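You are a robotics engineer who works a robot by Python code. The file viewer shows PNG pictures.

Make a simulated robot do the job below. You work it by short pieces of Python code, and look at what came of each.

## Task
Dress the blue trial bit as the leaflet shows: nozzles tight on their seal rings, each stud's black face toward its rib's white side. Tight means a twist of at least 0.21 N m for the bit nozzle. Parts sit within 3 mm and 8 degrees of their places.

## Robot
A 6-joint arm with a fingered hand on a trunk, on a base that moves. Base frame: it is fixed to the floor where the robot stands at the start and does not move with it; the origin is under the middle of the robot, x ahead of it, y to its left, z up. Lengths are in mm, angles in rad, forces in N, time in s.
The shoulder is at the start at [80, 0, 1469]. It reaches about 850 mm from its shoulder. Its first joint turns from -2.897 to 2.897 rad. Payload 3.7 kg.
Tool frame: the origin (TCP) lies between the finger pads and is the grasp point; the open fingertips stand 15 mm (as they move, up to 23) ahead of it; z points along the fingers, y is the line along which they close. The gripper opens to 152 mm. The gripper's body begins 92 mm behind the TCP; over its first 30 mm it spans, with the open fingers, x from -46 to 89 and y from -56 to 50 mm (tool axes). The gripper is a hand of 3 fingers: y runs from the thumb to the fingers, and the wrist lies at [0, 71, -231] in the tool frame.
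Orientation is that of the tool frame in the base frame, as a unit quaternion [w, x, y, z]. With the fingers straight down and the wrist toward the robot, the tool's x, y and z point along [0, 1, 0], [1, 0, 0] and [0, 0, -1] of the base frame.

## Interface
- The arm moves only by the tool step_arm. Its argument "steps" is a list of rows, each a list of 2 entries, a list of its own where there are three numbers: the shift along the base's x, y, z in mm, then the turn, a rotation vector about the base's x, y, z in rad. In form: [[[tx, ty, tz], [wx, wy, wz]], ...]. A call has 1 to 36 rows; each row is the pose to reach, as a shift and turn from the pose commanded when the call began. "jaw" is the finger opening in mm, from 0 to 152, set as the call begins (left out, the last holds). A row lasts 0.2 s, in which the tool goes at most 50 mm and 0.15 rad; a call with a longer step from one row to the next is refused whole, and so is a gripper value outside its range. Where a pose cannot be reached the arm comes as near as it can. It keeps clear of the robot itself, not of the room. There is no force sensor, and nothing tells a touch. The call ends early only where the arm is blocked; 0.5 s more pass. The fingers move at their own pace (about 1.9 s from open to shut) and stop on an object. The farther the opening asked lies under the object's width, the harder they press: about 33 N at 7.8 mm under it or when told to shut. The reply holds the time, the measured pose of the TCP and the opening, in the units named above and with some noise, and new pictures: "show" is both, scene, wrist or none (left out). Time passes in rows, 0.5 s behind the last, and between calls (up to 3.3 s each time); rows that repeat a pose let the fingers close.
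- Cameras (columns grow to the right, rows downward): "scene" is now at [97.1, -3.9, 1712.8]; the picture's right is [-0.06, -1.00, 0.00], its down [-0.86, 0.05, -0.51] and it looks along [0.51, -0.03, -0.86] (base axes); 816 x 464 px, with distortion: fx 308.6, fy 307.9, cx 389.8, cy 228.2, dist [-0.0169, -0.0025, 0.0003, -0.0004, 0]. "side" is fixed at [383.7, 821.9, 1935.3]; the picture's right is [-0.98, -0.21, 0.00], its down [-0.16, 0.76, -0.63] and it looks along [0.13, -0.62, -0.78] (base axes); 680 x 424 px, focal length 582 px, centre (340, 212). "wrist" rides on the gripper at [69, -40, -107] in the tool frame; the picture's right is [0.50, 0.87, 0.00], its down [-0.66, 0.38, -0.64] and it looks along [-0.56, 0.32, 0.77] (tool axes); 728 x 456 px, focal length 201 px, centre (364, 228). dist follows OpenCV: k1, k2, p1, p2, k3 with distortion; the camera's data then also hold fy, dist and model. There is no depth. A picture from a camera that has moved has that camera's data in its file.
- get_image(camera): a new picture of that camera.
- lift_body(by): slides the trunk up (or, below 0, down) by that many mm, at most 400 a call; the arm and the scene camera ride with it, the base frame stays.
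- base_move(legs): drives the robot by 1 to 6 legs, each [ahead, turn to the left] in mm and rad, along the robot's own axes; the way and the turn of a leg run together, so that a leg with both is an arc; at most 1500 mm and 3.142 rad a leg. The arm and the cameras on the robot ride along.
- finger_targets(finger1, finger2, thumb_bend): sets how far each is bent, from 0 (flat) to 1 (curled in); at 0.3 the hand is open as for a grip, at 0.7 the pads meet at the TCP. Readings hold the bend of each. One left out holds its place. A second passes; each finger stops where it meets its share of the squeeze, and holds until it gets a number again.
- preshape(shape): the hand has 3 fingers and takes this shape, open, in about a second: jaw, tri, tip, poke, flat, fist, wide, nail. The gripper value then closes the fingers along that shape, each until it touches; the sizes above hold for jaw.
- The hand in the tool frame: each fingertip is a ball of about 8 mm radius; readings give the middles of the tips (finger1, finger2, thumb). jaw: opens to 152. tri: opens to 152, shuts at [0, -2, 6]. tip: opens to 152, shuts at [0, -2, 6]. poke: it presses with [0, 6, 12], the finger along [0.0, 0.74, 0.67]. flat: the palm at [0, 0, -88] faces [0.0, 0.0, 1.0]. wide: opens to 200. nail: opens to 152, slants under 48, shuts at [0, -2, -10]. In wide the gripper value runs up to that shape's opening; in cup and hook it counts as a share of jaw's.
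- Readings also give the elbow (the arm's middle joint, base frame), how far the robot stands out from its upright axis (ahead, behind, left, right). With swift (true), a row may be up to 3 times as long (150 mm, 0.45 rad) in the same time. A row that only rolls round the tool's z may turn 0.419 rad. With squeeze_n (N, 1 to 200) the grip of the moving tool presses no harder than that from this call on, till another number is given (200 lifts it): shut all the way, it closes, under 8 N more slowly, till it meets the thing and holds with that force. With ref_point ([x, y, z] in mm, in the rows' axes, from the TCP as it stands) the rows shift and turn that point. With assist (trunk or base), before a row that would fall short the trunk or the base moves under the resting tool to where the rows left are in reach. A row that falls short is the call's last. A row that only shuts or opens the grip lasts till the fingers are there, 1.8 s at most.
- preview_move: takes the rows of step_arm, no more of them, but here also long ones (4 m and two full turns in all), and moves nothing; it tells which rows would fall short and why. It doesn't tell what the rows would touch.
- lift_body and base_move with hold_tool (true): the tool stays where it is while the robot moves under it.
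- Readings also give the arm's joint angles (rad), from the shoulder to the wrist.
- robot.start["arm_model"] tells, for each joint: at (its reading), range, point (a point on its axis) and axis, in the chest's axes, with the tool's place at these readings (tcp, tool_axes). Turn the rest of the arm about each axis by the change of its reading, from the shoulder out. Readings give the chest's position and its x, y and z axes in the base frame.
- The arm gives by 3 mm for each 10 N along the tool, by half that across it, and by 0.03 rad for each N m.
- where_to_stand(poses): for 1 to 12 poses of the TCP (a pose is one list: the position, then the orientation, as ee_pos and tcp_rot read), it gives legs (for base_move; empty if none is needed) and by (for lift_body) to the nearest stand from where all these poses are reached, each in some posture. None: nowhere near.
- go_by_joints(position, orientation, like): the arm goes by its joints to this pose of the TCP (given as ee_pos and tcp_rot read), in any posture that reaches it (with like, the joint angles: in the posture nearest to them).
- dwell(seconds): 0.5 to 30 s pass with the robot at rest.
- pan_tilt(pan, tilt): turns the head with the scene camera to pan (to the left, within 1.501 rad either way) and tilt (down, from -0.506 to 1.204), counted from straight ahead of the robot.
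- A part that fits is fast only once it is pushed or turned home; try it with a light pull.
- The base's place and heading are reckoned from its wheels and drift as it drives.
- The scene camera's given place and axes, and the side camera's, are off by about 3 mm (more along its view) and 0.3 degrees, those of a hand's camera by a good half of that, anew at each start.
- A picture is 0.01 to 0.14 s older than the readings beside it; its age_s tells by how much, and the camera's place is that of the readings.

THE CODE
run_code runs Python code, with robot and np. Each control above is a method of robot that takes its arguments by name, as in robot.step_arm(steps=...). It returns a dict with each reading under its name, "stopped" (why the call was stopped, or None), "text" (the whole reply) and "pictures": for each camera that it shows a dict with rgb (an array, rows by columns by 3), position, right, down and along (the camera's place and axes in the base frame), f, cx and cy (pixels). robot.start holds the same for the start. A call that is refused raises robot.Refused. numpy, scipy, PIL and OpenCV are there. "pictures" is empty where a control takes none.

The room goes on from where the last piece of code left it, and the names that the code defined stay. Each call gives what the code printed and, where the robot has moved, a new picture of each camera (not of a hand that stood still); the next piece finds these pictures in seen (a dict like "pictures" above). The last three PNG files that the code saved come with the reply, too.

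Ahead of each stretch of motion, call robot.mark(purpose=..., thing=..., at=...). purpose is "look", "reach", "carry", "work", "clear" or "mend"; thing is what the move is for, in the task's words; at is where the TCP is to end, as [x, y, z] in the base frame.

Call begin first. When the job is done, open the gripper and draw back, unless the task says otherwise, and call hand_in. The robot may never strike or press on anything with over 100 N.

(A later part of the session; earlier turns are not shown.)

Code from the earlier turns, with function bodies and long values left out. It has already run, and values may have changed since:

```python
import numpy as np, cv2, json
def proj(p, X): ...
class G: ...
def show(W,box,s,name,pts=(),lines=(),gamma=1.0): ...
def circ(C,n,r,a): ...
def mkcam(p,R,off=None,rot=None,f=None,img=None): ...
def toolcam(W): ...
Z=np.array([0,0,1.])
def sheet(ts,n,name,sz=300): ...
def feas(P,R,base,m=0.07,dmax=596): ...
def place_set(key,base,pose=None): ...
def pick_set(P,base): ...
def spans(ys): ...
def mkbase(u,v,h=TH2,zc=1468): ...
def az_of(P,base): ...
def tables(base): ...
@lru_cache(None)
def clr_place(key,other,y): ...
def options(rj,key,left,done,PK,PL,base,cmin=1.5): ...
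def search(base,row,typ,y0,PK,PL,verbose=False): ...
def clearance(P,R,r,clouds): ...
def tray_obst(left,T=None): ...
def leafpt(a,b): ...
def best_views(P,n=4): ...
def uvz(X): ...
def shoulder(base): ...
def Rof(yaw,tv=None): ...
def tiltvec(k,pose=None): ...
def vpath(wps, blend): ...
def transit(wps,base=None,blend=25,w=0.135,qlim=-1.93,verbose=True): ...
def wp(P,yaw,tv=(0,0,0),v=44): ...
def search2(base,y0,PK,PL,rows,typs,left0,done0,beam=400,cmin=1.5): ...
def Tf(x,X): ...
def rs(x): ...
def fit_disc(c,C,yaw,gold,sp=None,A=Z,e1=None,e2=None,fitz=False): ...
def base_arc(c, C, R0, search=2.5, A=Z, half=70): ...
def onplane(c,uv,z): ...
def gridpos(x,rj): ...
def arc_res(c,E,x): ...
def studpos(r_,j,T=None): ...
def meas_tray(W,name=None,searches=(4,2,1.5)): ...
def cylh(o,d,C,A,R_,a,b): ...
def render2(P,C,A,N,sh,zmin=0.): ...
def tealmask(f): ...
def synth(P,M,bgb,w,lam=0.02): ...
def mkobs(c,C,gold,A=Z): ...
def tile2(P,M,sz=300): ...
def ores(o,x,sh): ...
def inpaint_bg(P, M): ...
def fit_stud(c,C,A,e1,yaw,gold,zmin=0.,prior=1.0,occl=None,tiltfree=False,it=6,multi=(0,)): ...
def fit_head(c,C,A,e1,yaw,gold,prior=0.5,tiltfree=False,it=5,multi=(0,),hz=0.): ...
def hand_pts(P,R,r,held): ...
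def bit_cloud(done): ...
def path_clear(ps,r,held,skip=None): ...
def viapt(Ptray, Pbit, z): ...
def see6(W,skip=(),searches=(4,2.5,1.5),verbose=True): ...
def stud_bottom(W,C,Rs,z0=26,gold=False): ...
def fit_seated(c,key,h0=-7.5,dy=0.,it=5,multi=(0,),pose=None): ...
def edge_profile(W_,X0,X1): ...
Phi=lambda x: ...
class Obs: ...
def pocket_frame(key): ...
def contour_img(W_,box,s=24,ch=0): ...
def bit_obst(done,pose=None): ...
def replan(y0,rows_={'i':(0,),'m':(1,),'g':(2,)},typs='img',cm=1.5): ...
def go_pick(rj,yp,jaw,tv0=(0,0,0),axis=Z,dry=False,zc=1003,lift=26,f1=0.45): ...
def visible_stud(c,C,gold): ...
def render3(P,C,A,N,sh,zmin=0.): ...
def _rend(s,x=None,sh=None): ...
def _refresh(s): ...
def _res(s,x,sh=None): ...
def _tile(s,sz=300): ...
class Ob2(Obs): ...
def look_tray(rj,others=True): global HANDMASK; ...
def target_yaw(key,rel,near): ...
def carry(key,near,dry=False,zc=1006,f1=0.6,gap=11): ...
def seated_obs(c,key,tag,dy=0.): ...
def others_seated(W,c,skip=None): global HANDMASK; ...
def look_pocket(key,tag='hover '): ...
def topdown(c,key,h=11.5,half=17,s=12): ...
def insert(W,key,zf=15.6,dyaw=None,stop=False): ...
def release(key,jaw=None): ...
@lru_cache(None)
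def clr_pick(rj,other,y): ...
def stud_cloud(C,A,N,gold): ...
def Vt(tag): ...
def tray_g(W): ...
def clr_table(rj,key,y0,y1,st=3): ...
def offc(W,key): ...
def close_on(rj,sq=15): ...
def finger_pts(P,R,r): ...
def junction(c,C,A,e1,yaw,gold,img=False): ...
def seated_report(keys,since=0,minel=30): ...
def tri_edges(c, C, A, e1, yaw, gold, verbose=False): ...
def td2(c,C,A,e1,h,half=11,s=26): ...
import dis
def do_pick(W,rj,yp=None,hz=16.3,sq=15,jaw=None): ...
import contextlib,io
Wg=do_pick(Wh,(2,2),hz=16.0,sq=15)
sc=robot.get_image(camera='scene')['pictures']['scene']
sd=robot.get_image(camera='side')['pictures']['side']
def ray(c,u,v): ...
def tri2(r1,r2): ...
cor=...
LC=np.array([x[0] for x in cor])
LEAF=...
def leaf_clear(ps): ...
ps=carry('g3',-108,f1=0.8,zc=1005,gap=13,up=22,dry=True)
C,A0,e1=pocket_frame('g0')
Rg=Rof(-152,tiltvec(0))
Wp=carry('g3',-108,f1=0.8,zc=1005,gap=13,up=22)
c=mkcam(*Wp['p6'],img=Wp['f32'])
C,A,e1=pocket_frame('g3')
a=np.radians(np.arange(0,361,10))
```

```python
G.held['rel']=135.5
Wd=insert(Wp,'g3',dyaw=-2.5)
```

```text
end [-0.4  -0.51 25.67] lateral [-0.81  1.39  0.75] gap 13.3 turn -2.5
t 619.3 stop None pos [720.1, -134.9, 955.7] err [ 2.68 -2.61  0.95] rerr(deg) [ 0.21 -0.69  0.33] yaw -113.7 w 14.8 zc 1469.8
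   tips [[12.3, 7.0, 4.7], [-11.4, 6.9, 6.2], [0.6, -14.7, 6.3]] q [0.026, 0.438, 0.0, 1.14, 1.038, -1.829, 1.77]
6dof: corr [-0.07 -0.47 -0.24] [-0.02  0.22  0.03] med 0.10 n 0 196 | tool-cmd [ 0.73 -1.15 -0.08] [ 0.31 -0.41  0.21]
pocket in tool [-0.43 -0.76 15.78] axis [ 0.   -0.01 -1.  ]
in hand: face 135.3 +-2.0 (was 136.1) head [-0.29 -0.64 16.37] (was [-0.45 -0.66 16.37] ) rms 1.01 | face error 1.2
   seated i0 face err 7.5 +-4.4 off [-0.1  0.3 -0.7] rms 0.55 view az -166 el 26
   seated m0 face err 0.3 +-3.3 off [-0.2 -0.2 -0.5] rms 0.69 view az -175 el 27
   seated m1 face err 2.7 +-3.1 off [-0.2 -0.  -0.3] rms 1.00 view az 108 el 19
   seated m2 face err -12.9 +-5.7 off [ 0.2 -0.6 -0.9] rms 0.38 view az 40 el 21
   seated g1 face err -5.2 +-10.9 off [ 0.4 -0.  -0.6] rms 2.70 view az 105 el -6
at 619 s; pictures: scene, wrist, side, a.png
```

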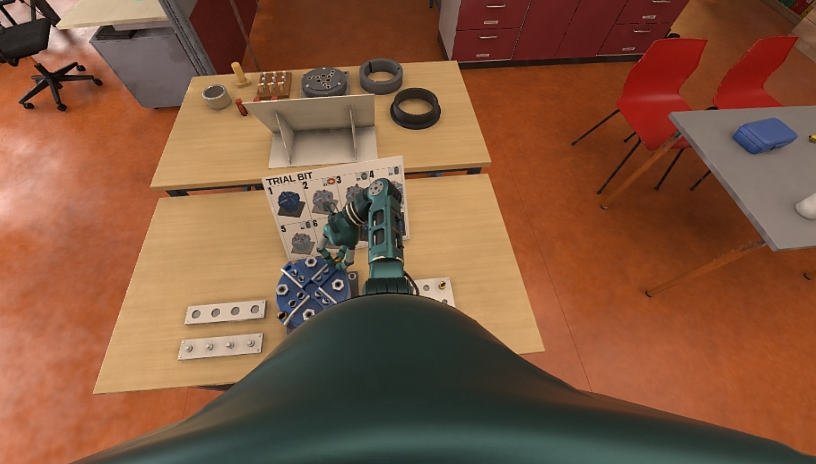

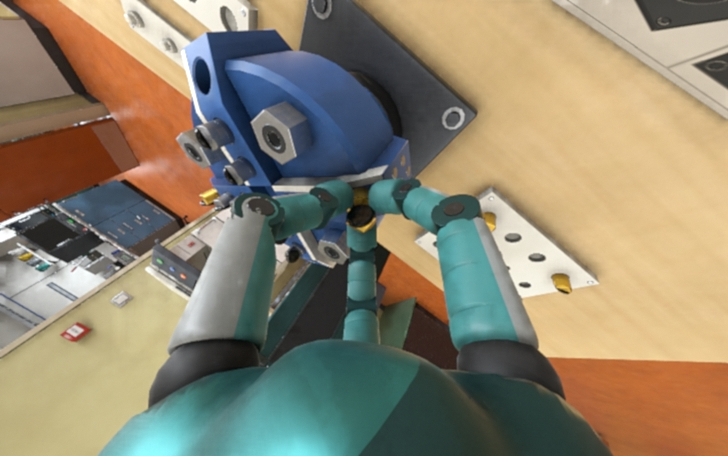

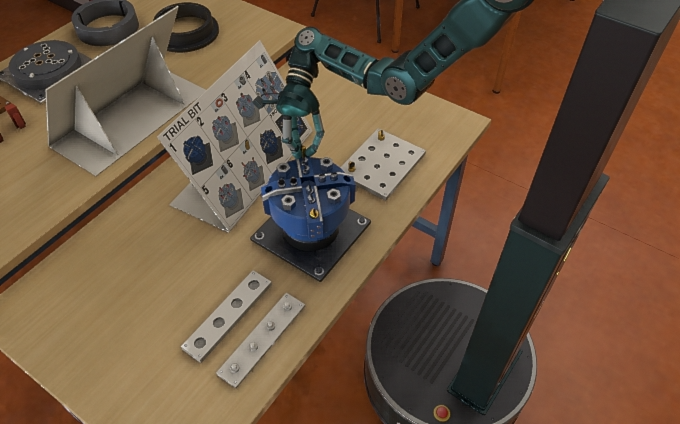

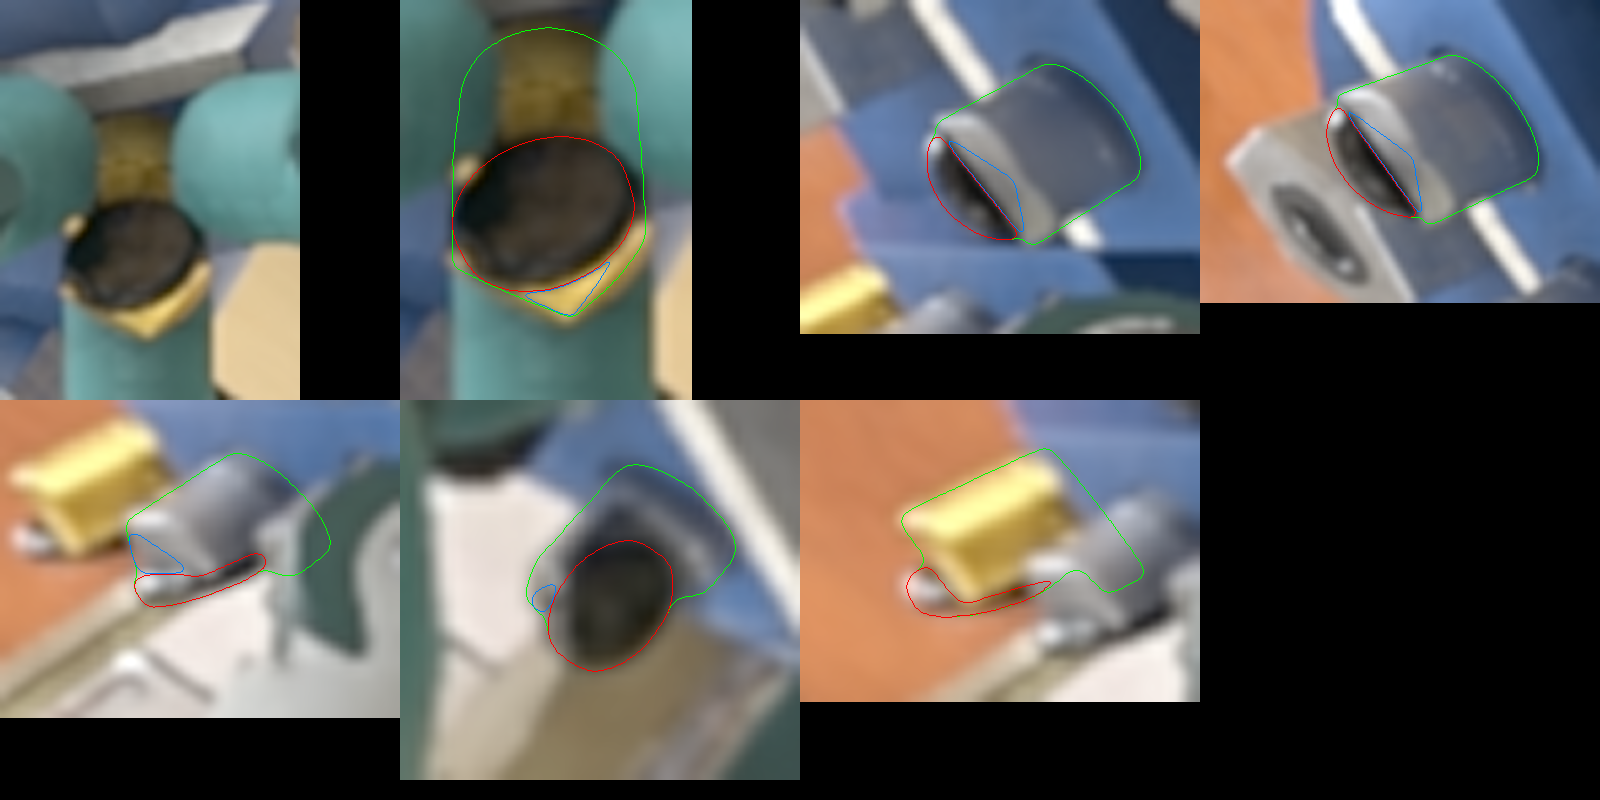

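```python
Wr=release('g3',jaw=25)
```

```text
t 620.8 stop None pos [718.1, -132.7, 955.3] err [ 0.68 -0.41  0.55] rerr(deg) [ 0.21 -0.56  0.24] yaw -113.8 w 26.7 zc 1469.7
   tips [[17.2, 10.5, 4.5], [-17.0, 10.2, 6.0], [0.3, -19.8, 5.4]] q [0.026, 0.436, 0.0, 1.141, 1.037, -1.829, 1.772]
6dof: corr [0.75 0.81 0.79] [ 0.01  0.09 -0.02] med 0.07 n 0 183 | tool-cmd [-0.05 -1.25 -0.25] [ 0.22 -0.32  0.28]
pocket in tool [ 0.21 -1.24 15.54]
SEATED g3 face err 0.6 +-2.0 off [ 0.7 -0.8  0.1] rms 1.11 [760. 513. 262.  68.   0.  65. 186. 423. 650.]
at 621 s; pictures: scene, wrist, side, b.png
```

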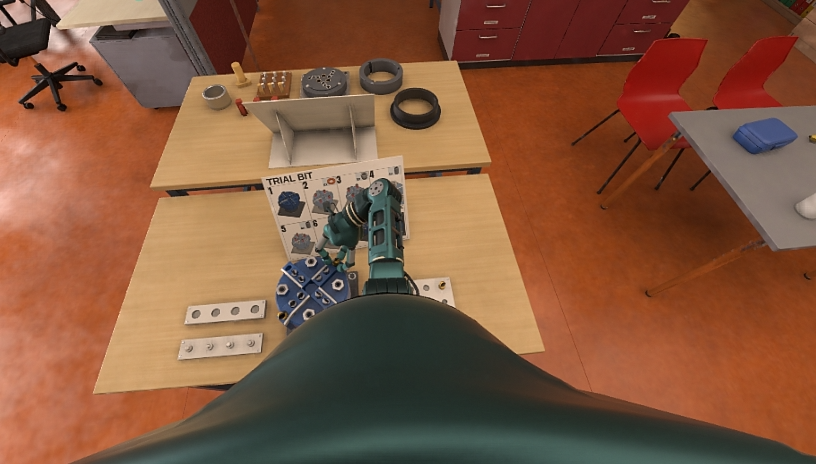

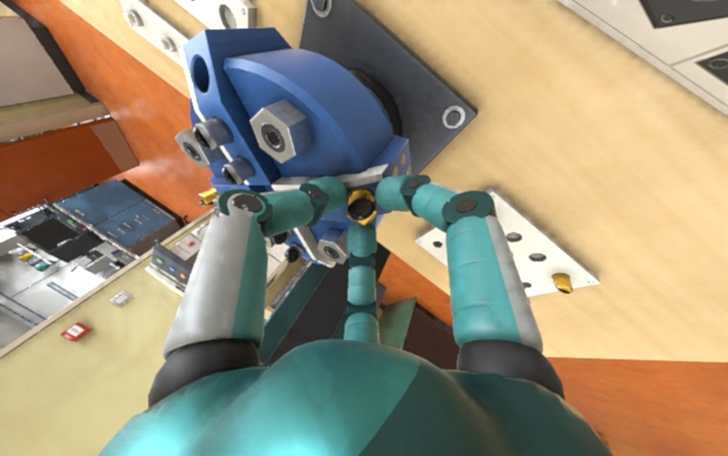

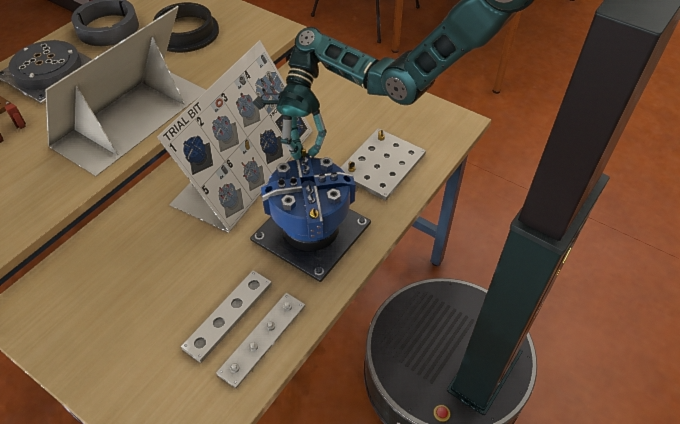

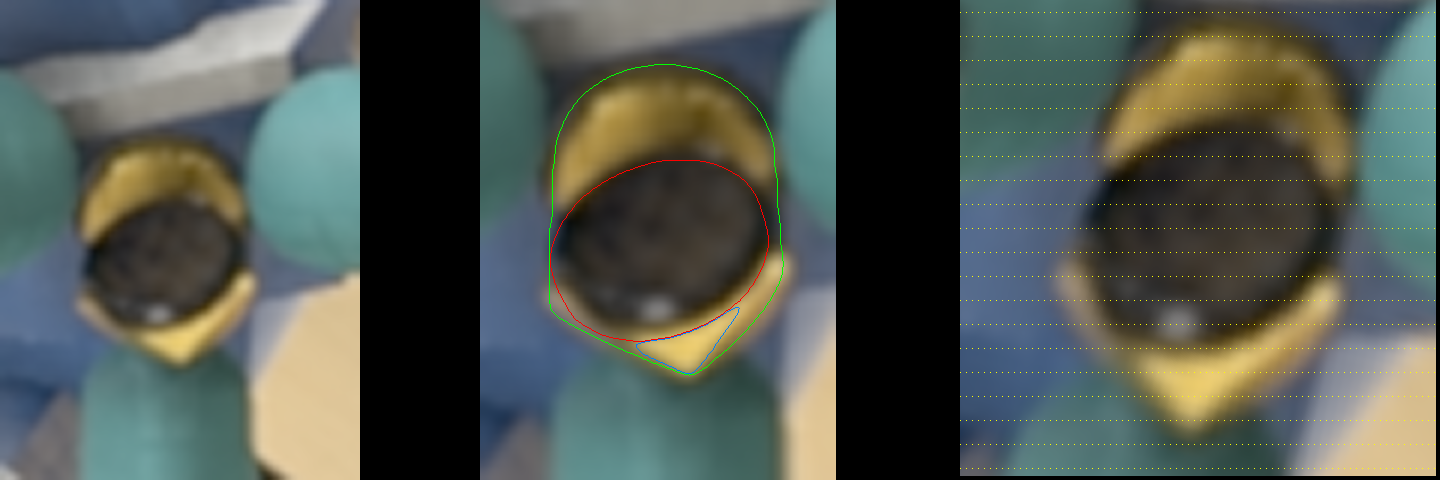

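```python
replan(round(G.yaw)); clr_table((2,0),'g0',-140,-96,4)
A=pocket_frame('g3')[1]; print(offc(Wr,'g3'))
for yp,zc,f1 in [(-128,990,0.45),(-120,990,0.45),(-128,1003,0.8)]:
    ps=go_pick((2,0),yp,None,tv0=G.tv,axis=A,side=offc(Wr,'g3')*0.7,zc=zc,f1=f1,lift=36,dry=True); print(leaf_clear(ps)); print(np.array([p for p,R in ps]).round(0).tolist())
```

```text
cost 320
    (2, 0) g0 -128 -152 9.0 9.0
    (2, 3) g2 -222 -112 9.0 7.7
pick -140 clr 95.0 m 0.68 | place -165 clr 10.3 m -0.10
pick -136 clr 97.5 m 0.63 | place -161 clr 11.7 m -0.04
pick -132 clr 99.0 m 0.59 | place -157 clr 13.0 m 0.03
pick -128 clr 99.0 m 0.55 | place -153 clr 11.8 m 0.10
pick -124 clr 99.0 m 0.51 | place -149 clr 10.6 m 0.17
pick -120 clr 99.0 m 0.48 | place -145 clr 9.4 m 0.24
pick -116 clr 99.0 m 0.44 | place -141 clr 8.0 m 0.31
pick -112 clr 99.0 m 0.40 | place -137 clr 6.6 m 0.37
pick -108 clr 99.0 m 0.37 | place -133 clr 5.1 m 0.44
pick -104 clr 99.0 m 0.34 | place -129 clr 3.6 m 0.48
pick -100 clr 99.0 m 0.31 | place -125 clr 2.1 m 0.47
pick -96 clr 99.0 m 0.28 | place -121 clr 0.8 m 0.45
[0.69 1.31 0.44]
rows 11 relief 0 margin 0.11 max dq 0.19 reach 545
clear [1, 2, 12, 17, 21, 29, 32, 39, 48, 20, 12]
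margin [0.18, 0.14, 0.11, 0.11, 0.12, 0.17, 0.26, 0.34, 0.42, 0.51, 0.55]
[101, 104, 113, 127, 142, 150, 143, 134, 127, 117, 113]
[[719.0, -133.0, 959.0], [722.0, -140.0, 975.0], [719.0, -152.0, 988.0], [707.0, -165.0, 989.0], [695.0, -179.0, 988.0], [678.0, -200.0, 972.0], [662.0, -218.0, 937.0], [647.0, -235.0, 901.0], [633.0, -253.0, 865.0], [624.0, -262.0, 833.0], [624.0, -262.0, 823.0]]
rows 11 relief 0 margin 0.09 max dq 0.19 reach 545
clear [1, 2, 11, 17, 22, 29, 33, 37, 46, 20, 12]
margin [0.18, 0.14, 0.11, 0.09, 0.1, 0.14, 0.21, 0.28, 0.35, 0.44, 0.47]
[101, 104, 113, 128, 143, 152, 145, 137, 129, 119, 115]
[[719.0, -133.0, 959.0], [721.0, -140.0, 975.0], [719.0, -151.0, 988.0], [707.0, -165.0, 989.0], [695.0, -180.0, 988.0], [677.0, -201.0, 970.0], [661.0, -219.0, 936.0], [647.0, -236.0, 900.0], [632.0, -253.0, 864.0], [624.0, -262.0, 833.0], [624.0, -262.0, 823.0]]
rows 12 relief 0 margin 0.11 max dq 0.19 reach 545
clear [1, 2, 11, 19, 24, 32, 37, 39, 44, 46, 19, 12]
margin [0.18, 0.14, 0.11, 0.12, 0.13, 0.16, 0.23, 0.3, 0.36, 0.44, 0.52, 0.55]
[101, 104, 110, 124, 137, 149, 151, 142, 134, 126, 117, 113]
[[719.0, -133.0, 959.0], [721.0, -139.0, 974.0], [720.0, -149.0, 989.0], [710.0, -161.0, 993.0], [700.0, -173.0, 996.0], [688.0, -188.0, 993.0], [671.0, -208.0, 967.0], [657.0, -223.0, 933.0], [644.0, -239.0, 898.0], [631.0, -254.0, 863.0], [624.0, -262.0, 832.0], [624.0, -262.0, 823.0]]
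at 621 s; pictures: none, as the robot has not moved
```

```python
Wh=go_pick((2,0),-122,None,tv0=G.tv,axis=A,side=offc(Wr,'g3')*0.7,zc=990,f1=0.6,lift=36)
```

```text
rows 11 relief 0 margin 0.10 max dq 0.19 reach 545
clear [1, 2, 12, 17, 21, 29, 33, 38, 47, 20, 12]
margin [0.18, 0.14, 0.11, 0.1, 0.11, 0.16, 0.23, 0.3, 0.37, 0.45, 0.49]
t 623.5 stop None pos [625.5, -265.2, 821.9] err [ 1.26 -2.77 -0.8 ] rerr(deg) [-0.05 -0.58  0.42] yaw -121.6 w 25.8 zc 1469.7
   tips [[17.5, 10.5, 6.0], [-17.8, 9.5, 6.6], [0.4, -20.5, 6.1]] q [0.312, 0.162, 0.0, 1.215, 0.693, -1.525, 1.309]
tray shift [-0.1  -0.33  1.26] rot 0.07 rms 0.26 [(0, 0), (0, 2), (0, 3), (1, 0), (1, 1), (1, 2), (2, 0), (2, 3)] | pose err [-1.05 -2.08 -0.19] | ee err [ 1.26 -2.77 -0.8 ]
   (2, 0) yaw 138.3 +-2.0 (was 138) off [0.1 0. ] rms 0.87
   (2, 3) yaw 173.1 +-3.5 (was 184) off [0.6 1. ] rms 1.42
stud in tool [-0.54 -1.92 45.56]
at 624 s; pictures: scene, wrist, side, a.png
```

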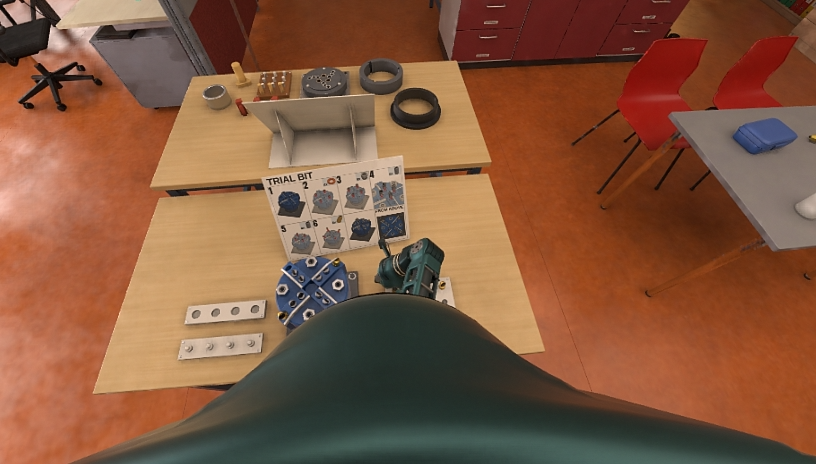

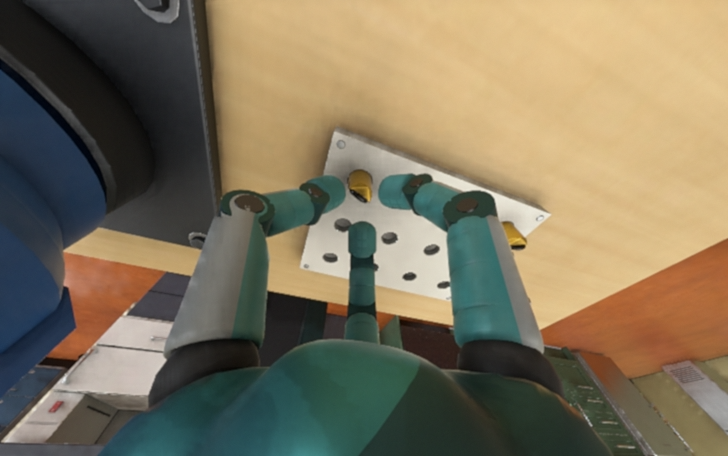

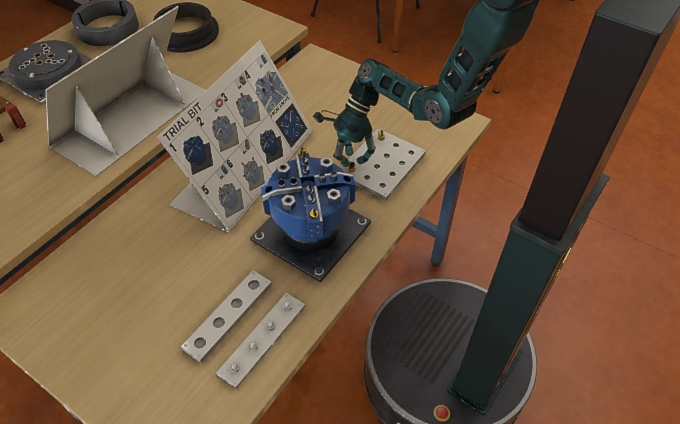

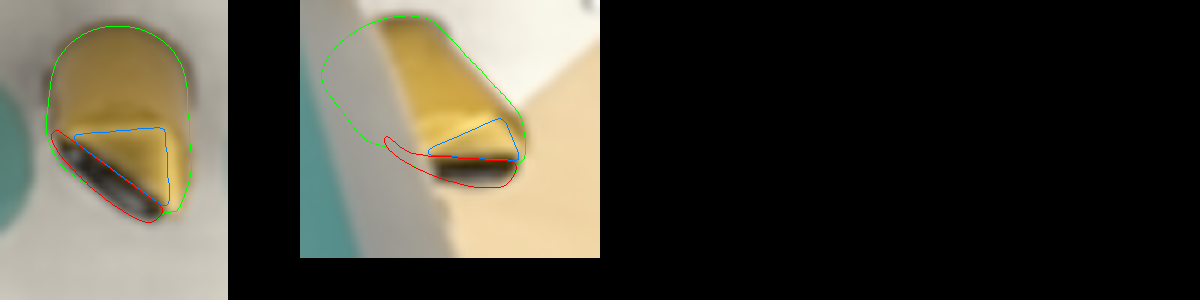

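```python
cl=path_clear([(G.P-np.array([0,0,31.]),G.R)],20,False,skip=(2,0)); print(cl)
assert min(cl)>15
Wg=do_pick(Wh,(2,0),hz=16.0,sq=15)
```

```text
[64]
arm offset [-1.   -1.86 -1.45] shift [  0.14   1.55 -29.78]
tray shift [ 0.16 -0.16  0.9 ] rot 0.11 rms 0.33 [(0, 0), (0, 1), (0, 2), (1, 0), (1, 1), (1, 2), (2, 0), (2, 3)] | pose err [ 0.42 -0.16 -1.24] | ee err [ 1.22 -0.92 -1.12]
stud in tool [ 0.32  1.39 15.08]
t 626.0 stop None pos [625.4, -261.8, 791.6] err [ 1.02 -0.92 -1.32] rerr(deg) [-0.02 -0.47  0.42] yaw -121.6 w 15.1 zc 1469.7
   tips [[14.5, 7.4, 5.2], [-14.6, 7.8, 6.0], [0.3, -11.7, 5.4]] q [0.304, 0.202, 0.0, 1.031, 0.703, -1.41, 1.225]
tray shift [-0.6  -0.19  0.41] rot 0.18 rms 0.33 [(0, 0), (0, 1), (0, 2), (1, 0), (1, 1), (1, 2), (2, 3)] | pose err [ 0.22 -0.19 -1.44] | ee err [ 1.02 -0.92 -1.32]
stud in tool [-0.18  1.57 15.36]
in hand: face 260.2 +-2.6 (expected 259.4) head [ 0.27  2.06 15.36] rms 1.31
at 626 s; pictures: scene, wrist, side, b.png
```

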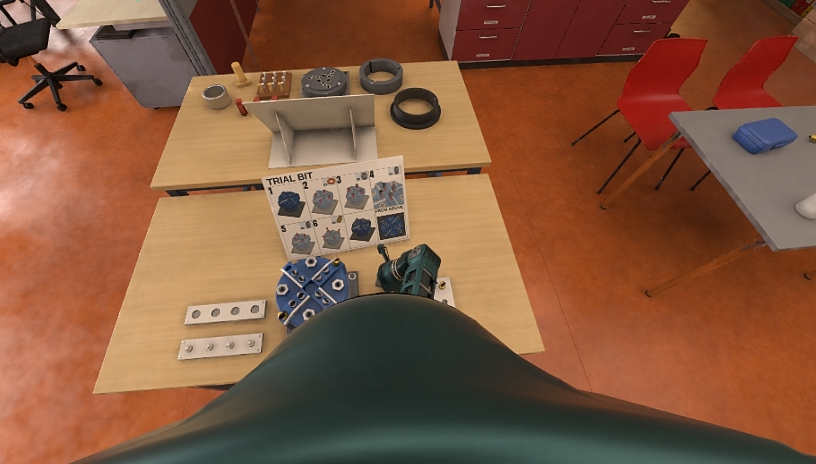

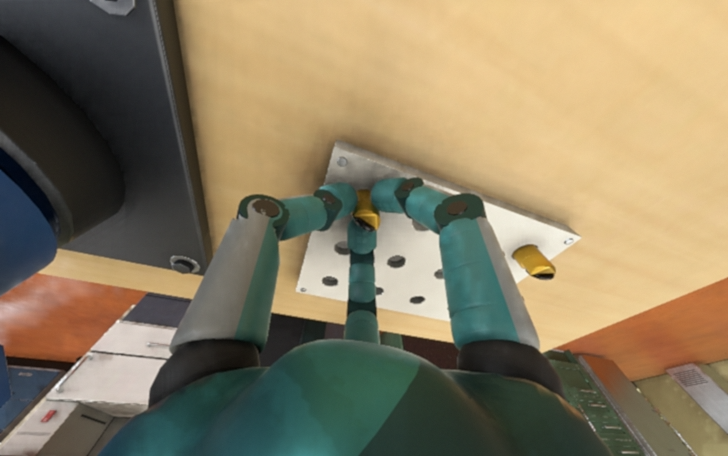

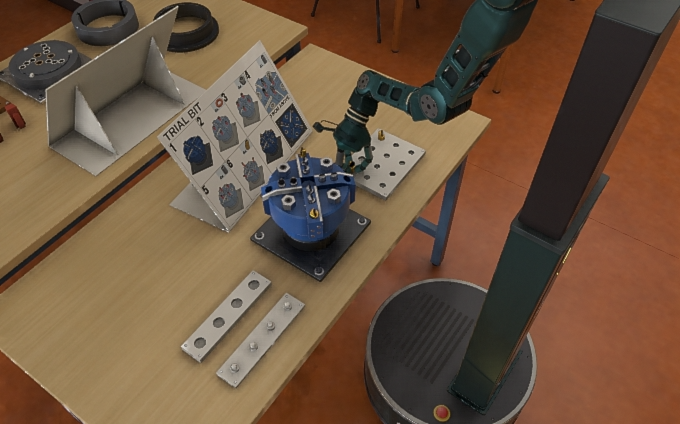

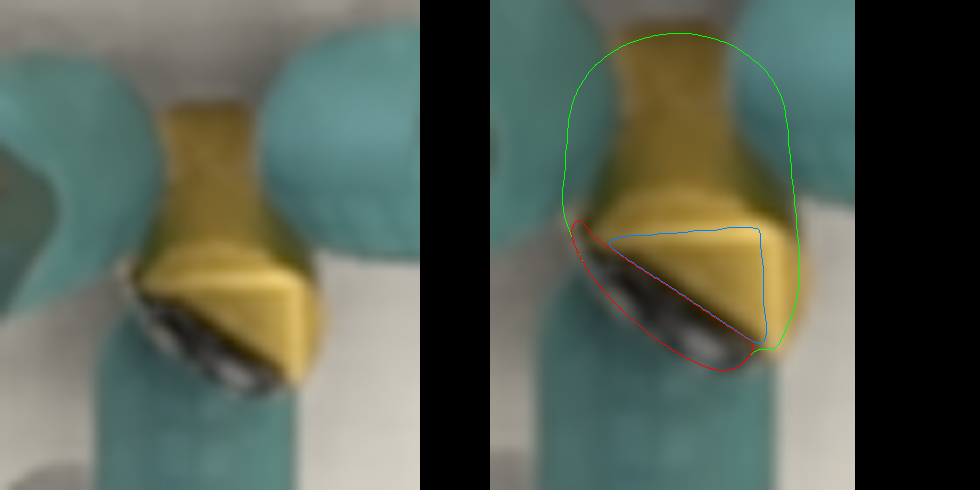

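```python
G.held['rel']=259.5
for zc,f1 in [(1015,0.6),(1024,0.8)]:
    print(zc,f1); ps=carry('g0',-147,f1=f1,zc=zc,gap=13,up=22,dry=True); print(leaf_clear(ps))
```

```text
1015 0.6
rows 15 relief 0 margin 0.15 max dq 0.24 reach 559
yaw -122.0 -> -146.4 clear [68, 68, 66, 52, 45, 44, 45, 44, 26, 13, 13, 17, 15, 13, 6]
margin [0.58, 0.54, 0.46, 0.4, 0.33, 0.27, 0.19, 0.15, 0.19, 0.25, 0.31, 0.29, 0.21, 0.21, 0.21]
[104, 109, 118, 126, 133, 141, 149, 151, 140, 127, 115, 102, 90, 85, 84]
1024 0.8
rows 15 relief 0 margin 0.16 max dq 0.25 reach 559
yaw -122.0 -> -146.4 clear [68, 68, 66, 52, 47, 47, 48, 50, 34, 18, 16, 18, 16, 13, 6]
margin [0.58, 0.54, 0.46, 0.4, 0.34, 0.28, 0.21, 0.16, 0.19, 0.24, 0.3, 0.27, 0.21, 0.21, 0.21]
[104, 109, 119, 126, 134, 143, 152, 155, 144, 131, 117, 104, 90, 85, 84]
at 626 s; pictures: none, as the robot has not moved
```

```python
Wp=carry('g0',-147,f1=0.7,zc=1018,gap=13,up=22)
```

```text
rows 15 relief 0 margin 0.16 max dq 0.25 reach 559
yaw -122.0 -> -146.4 clear [68, 68, 66, 52, 46, 45, 46, 46, 29, 15, 14, 17, 16, 13, 6]
margin [0.58, 0.54, 0.46, 0.4, 0.34, 0.28, 0.2, 0.16, 0.2, 0.25, 0.31, 0.28, 0.21, 0.21, 0.21]
t 629.5 stop None pos [781.3, -0.4, 973.8] err [ 1.77 -0.61 -0.4 ] rerr(deg) [ 0.02 -0.45  0.34] yaw -145.1 w 15.1 zc 1469.7
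   tips [[13.4, 7.9, 4.8], [-14.6, 7.8, 6.0], [0.3, -11.7, 5.4]] q [-0.618, 0.635, 0.0, 1.063, 0.166, -1.466, 2.782]
6dof: corr [-0.54  0.35 -1.34] [-0.11  0.03 -0.07] med 0.10 n 0 150 | tool-cmd [-0.61  0.88 -0.75] [ 0.   -0.5   0.32]
pocket in tool [ 0.57  2.14 36.88] axis [ 0.01 -0.01 -1.  ]
in hand: face 260.5 +-1.9 (was 259.5) head [ 0.22  2.49 15.36] (was [ 0.27  2.06 15.36] ) rms 1.23 | face error 1.2
end of stud [25.3 25.4 25.5 25.4 25.6 26.  26.2] expected 23.6
   seated i1 face err -0.8 +-14.5 off [ 0.1  0.1 -0.9] rms 0.78 view az 156 el 22
   seated g3 face err -10.5 +-3.8 off [ 0.1 -0.3 -1.3] rms 1.08 view az 21 el 19
at 629 s; pictures: scene, wrist, side, a.png
```

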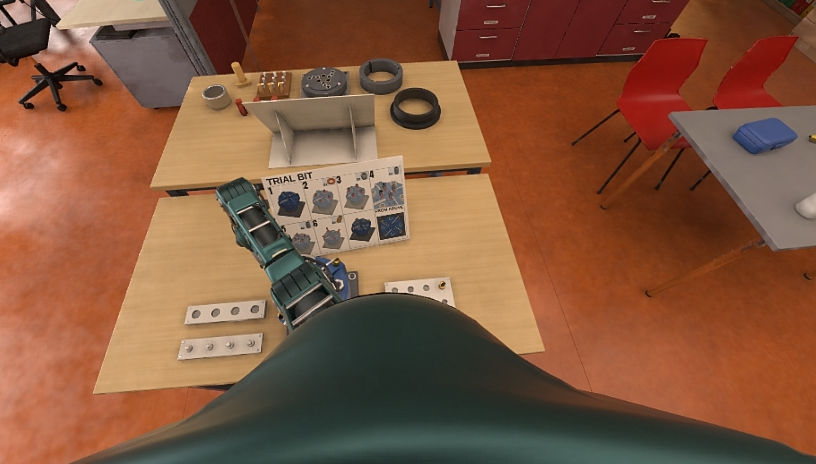

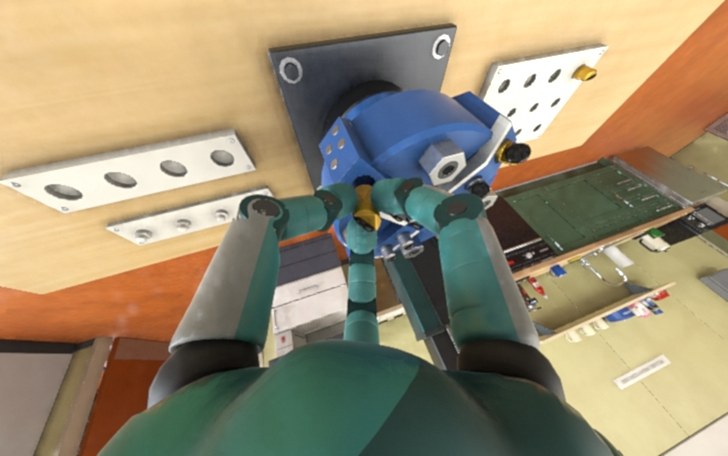

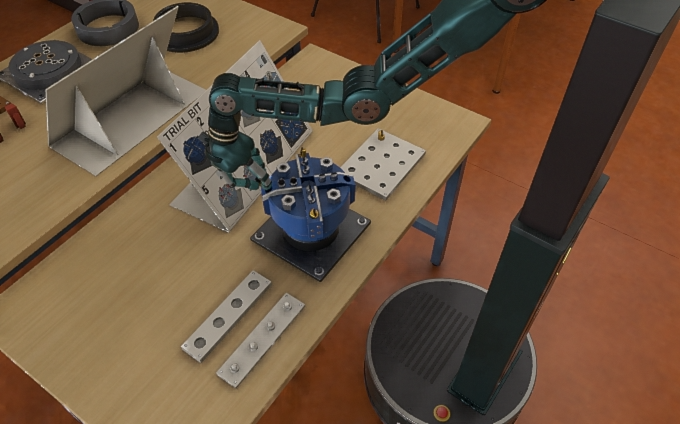

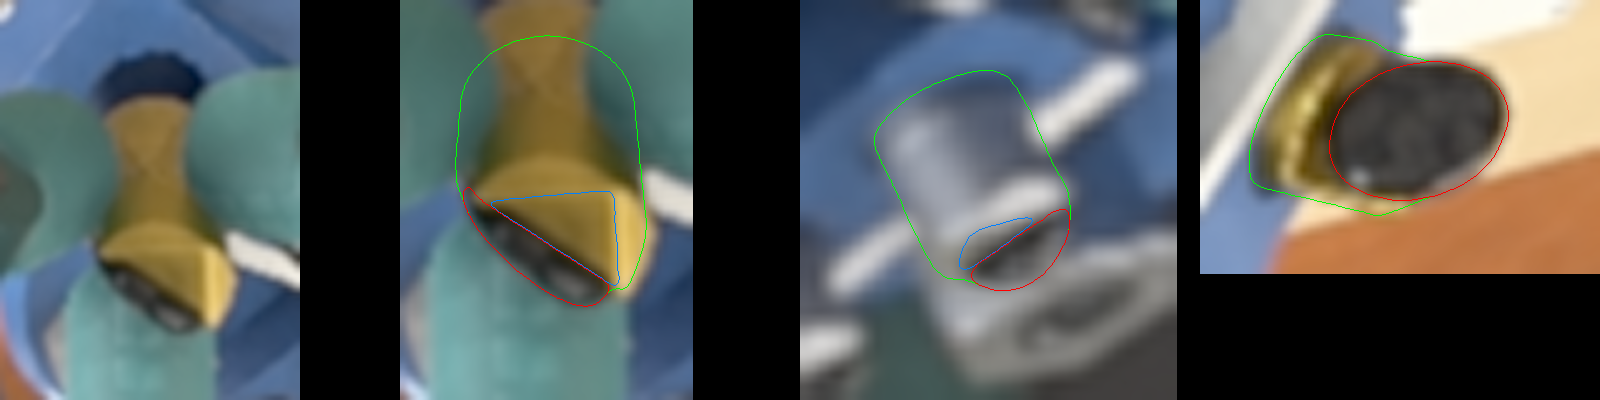

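```python
c=mkcam(*Wp['p6'],img=Wp['f32']); C,A,e1=pocket_frame('g0'); a=np.radians(np.arange(0,361,10)); ct=toolcam(Wp)
hd=Wp['o'].pose()[0]
L=[proj(c,circ(C,A,9.9,a)),proj(ct,circ(np.array([hd[0],hd[1],15.36+8.2]),Z,9.35,a))]
sheet([show(Wg,(336,168,392,240),11,None,gamma=0.7),show(Wp,(336,168,392,240),11,None,gamma=0.7),show(Wp,(336,168,392,240),11,None,gamma=0.7,lines=L)],3,'c.png',620)
s=io.StringIO()
with contextlib.redirect_stdout(s): dis.dis(insert)
print(' | '.join(l.split('(',1)[1][:-1] if '(' in l else l.split()[-2] if len(l.split())>1 else l.split()[-1] for l in s.getvalue().splitlines() if l.strip())[:3500])
```

```text
RESUME | G | held | h, W | 'p6' | BINARY_SUBSCR | UNPACK_SEQUENCE | p, R | pocket_frame + NULL | key | CALL | UNPACK_SEQUENCE | C, A | e1, W | 'o' | BINARY_SUBSCR | o, h | 'gold' | BINARY_SUBSCR | TO_BOOL | to L1 | 'g' | to L2 | 's' | g | h | 't' | BINARY_SUBSCR | o | pose + NULL|self | CALL | 0 | BINARY_SUBSCR | + | h | 'head' | BINARY_SUBSCR | - | b | stud_bottom + NULL | W, b | S3 | g | BINARY_SUBSCR | 0 | BINARY_SUBSCR | h | 't' | BINARY_SUBSCR | 2 | BINARY_SUBSCR | 8.5 | + | CALL | zs | np | median + NULL|self | zs | CALL | zc | np | clip + NULL|self | np | polyfit + NULL|self | np | tan + NULL|self | np | radians + NULL|self | BUILD_LIST | (-24, -16, -8, 0, 8, 16, 24) | LIST_EXTEND | CALL | CALL | zs | 1 | CALL | 0 | BINARY_SUBSCR | 1.85 | / | -1.2 | 1.2 | CALL | ac | b | 0.5 | ac | * | np | array + NULL|self | BUILD_LIST | (0.486, 0.874, 0) | LIST_EXTEND | CALL | * | + | b | np | clip + NULL|self | zc, h | 't' | BINARY_SUBSCR | 2 | BINARY_SUBSCR | LB | g | BINARY_SUBSCR | + | 1.1 | - | - | -3 | 3 | CALL | dz | b | 0.6 | dz | * | 1.85 | / | np | array + NULL|self | BUILD_LIST | (0.874, -0.486, 0) | LIST_EXTEND | CALL | * | + | b, h | 't'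 | BINARY_SUBSCR | 2 | BINARY_SUBSCR | LB | g | BINARY_SUBSCR | + | b | 2 | STORE_SUBSCR | dyaw | to L3 | W | 'err' | BINARY_SUBSCR | UNARY_NEGATIVE | to L4 | dyaw | dy | abs + NULL | dy | CALL | 1.2 | bool(<) | to L5 | 0 | dy | rodr + NULL | A | np | radians + NULL|self | dy | CALL | CALL | R | @ | Rn | C, p | Rn | b | @ | + | - | d | d | UNARY_NEGATIVE | A | @ | gap | d | gap | A | * | + | dl | 0.4 | p | G | P | - | EMB | - | * | e | dl | e | + | e | A | @ | A | * | - | dl | print + NULL | 'end' | b | round + NULL|self | 2 | CALL | 'lateral' | dl | round + NULL|self | 2 | CALL | 'gap %.1f turn %.1f' | gap | dy | BUILD_TUPLE | % | CALL | POP_TOP | G | P | dl | + | P0 | G | yaw | dy | + | y1 | G | tv | tv | b | 2 | BINARY_SUBSCR | zf | - | dep | transit + NULL | wp + NULL | G | P | G | yaw | tv | CALL | wp + NULL | P0 | A | gap | 4 | - | * | - | y1 | tv | 5 | ('v',) | CALL_KW | wp + NULL | P0 | A | gap | dep | + | * | - | y1 | tv | 4.5 | ('v',) | CALL_KW | BUILD_LIST | 1 | False | ('blend', 'verbose') | CALL_KW | ps | check + NULL | ps | CALL | 0.025 | bool(>) | to L6 | LOAD_ASSERTION_ERROR | RAISE_VARARGS | run + NULL | ps | CALL | r | y1 | G | yaw | o | x | 2 | BINARY_SUBSCR | h | 'rel' | STORE_SUBSCR | o | pose + NULL|self | CALL | 0 | BINARY_SUBSCR | h | 'head' | STORE_SUBSCR | np | r_ | b | None | 2 | BINARY_SLICE | h | 't' | BINARY_SUBSCR | 2 | BINARY_SUBSCR | BUILD_TUPLE | BINARY_SUBSCR | h | 't' | STORE_SUBSCR | look_pocket + NULL | key | 'deep ' | CALL | RETURN_VALUE
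at 629 s; pictures: c.png
```

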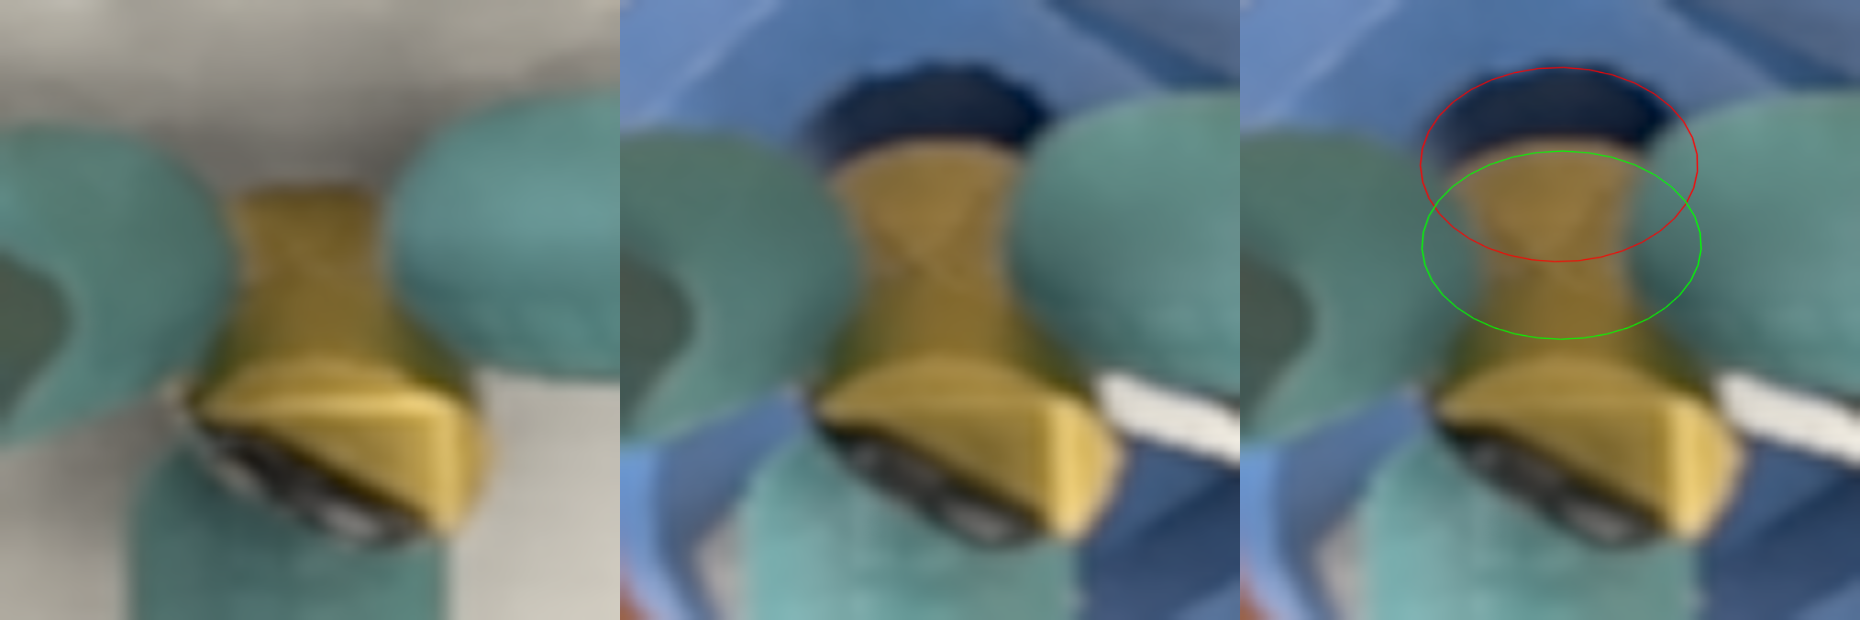

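```python
Wd=insert(Wp,'g0',dyaw=0.0)
```

```text
end [ 0.44  1.93 24.66] lateral [-0.13  0.21  0.02] gap 12.2 turn 0.0
t 631.2 stop None pos [771.7, -3.6, 954.1] err [ 0.61 -0.48 -0.84] rerr(deg) [ 0.02 -0.45  0.34] yaw -145.1 w 15.1 zc 1469.7
   tips [[13.4, 7.9, 4.8], [-13.5, 7.8, 4.7], [0.3, -11.7, 5.4]] q [-0.614, 0.6, 0.0, 1.049, 0.168, -1.421, 2.772]
6dof: corr [-0.9   0.28 -0.11] [-0.03 -0.01  0.01] med 0.08 n 0 135 | tool-cmd [-0.76  0.65 -1.25] [ 0.02 -0.52  0.41]
pocket in tool [ 0.81  1.97 15.05] axis [ 0.01 -0.01 -1.  ]
in hand: face 260.2 +-1.7 (was 260.5) head [-0.12  2.66 15.36] (was [ 0.22  2.49 15.36] ) rms 0.90 | face error 1.0
   seated i0 face err 5.7 +-5.4 off [-0.5 -0.1 -0.5] rms 1.17 view az -110 el 23
   seated g3 face err -11.1 +-2.2 off [ 0.1 -0.5 -1.4] rms 0.84 view az 20 el 15
at 631 s; pictures: scene, wrist, side, a.png
```

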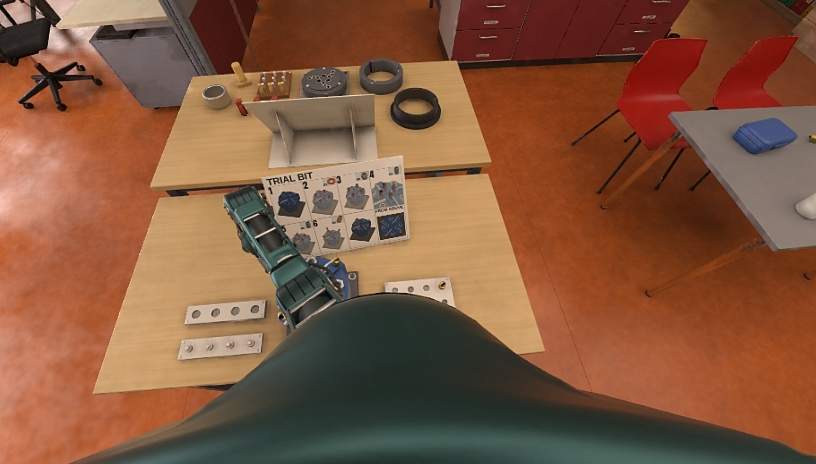

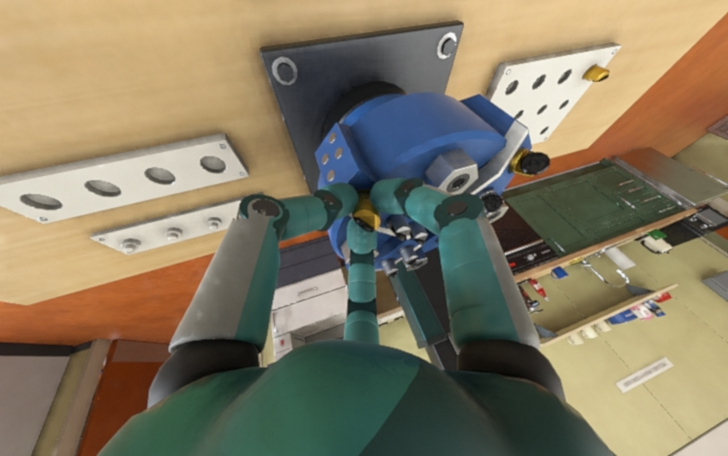

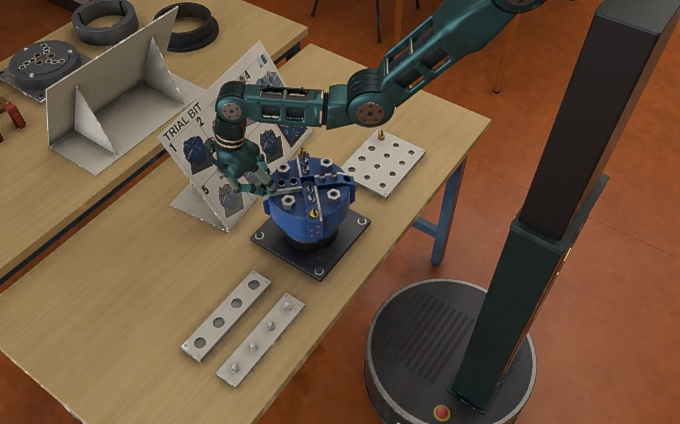

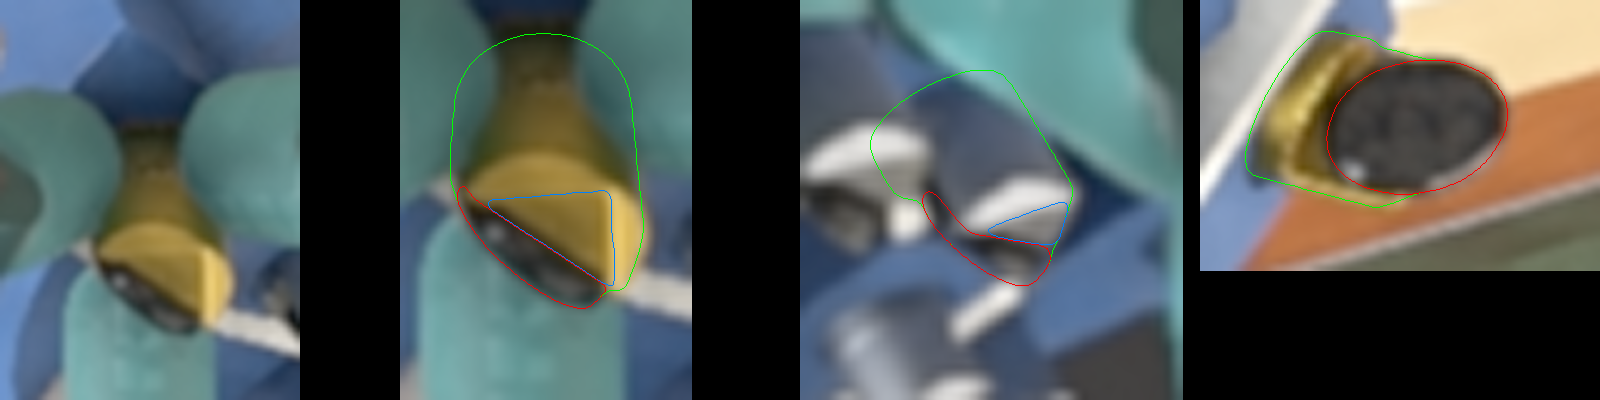

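```python
Wr=release('g0',jaw=25)
```

```text
t 632.3 stop None pos [771.9, -3.6, 954.3] err [ 0.81 -0.48 -0.64] rerr(deg) [ 0.02 -0.45  0.34] yaw -145.1 w 25.6 zc 1469.7
   tips [[17.5, 9.6, 5.0], [-17.0, 9.6, 6.6], [-0.5, -19.0, 4.5]] q [-0.614, 0.602, 0.0, 1.049, 0.168, -1.421, 2.772]
6dof: corr [-1.08  0.27 -0.08] [-0.01 -0.01  0.03] med 0.10 n 0 128 | tool-cmd [-0.72  0.62 -1.06] [ 0.03 -0.53  0.44]
pocket in tool [ 0.78  1.92 15.24]
SEATED g0 face err -2.8 +-1.9 off [ 0.1 -0.2 -1. ] rms 1.00 [565. 353. 161.  13.   0. 105. 268. 461. 669.]
at 632 s; pictures: scene, wrist, side, b.png
```

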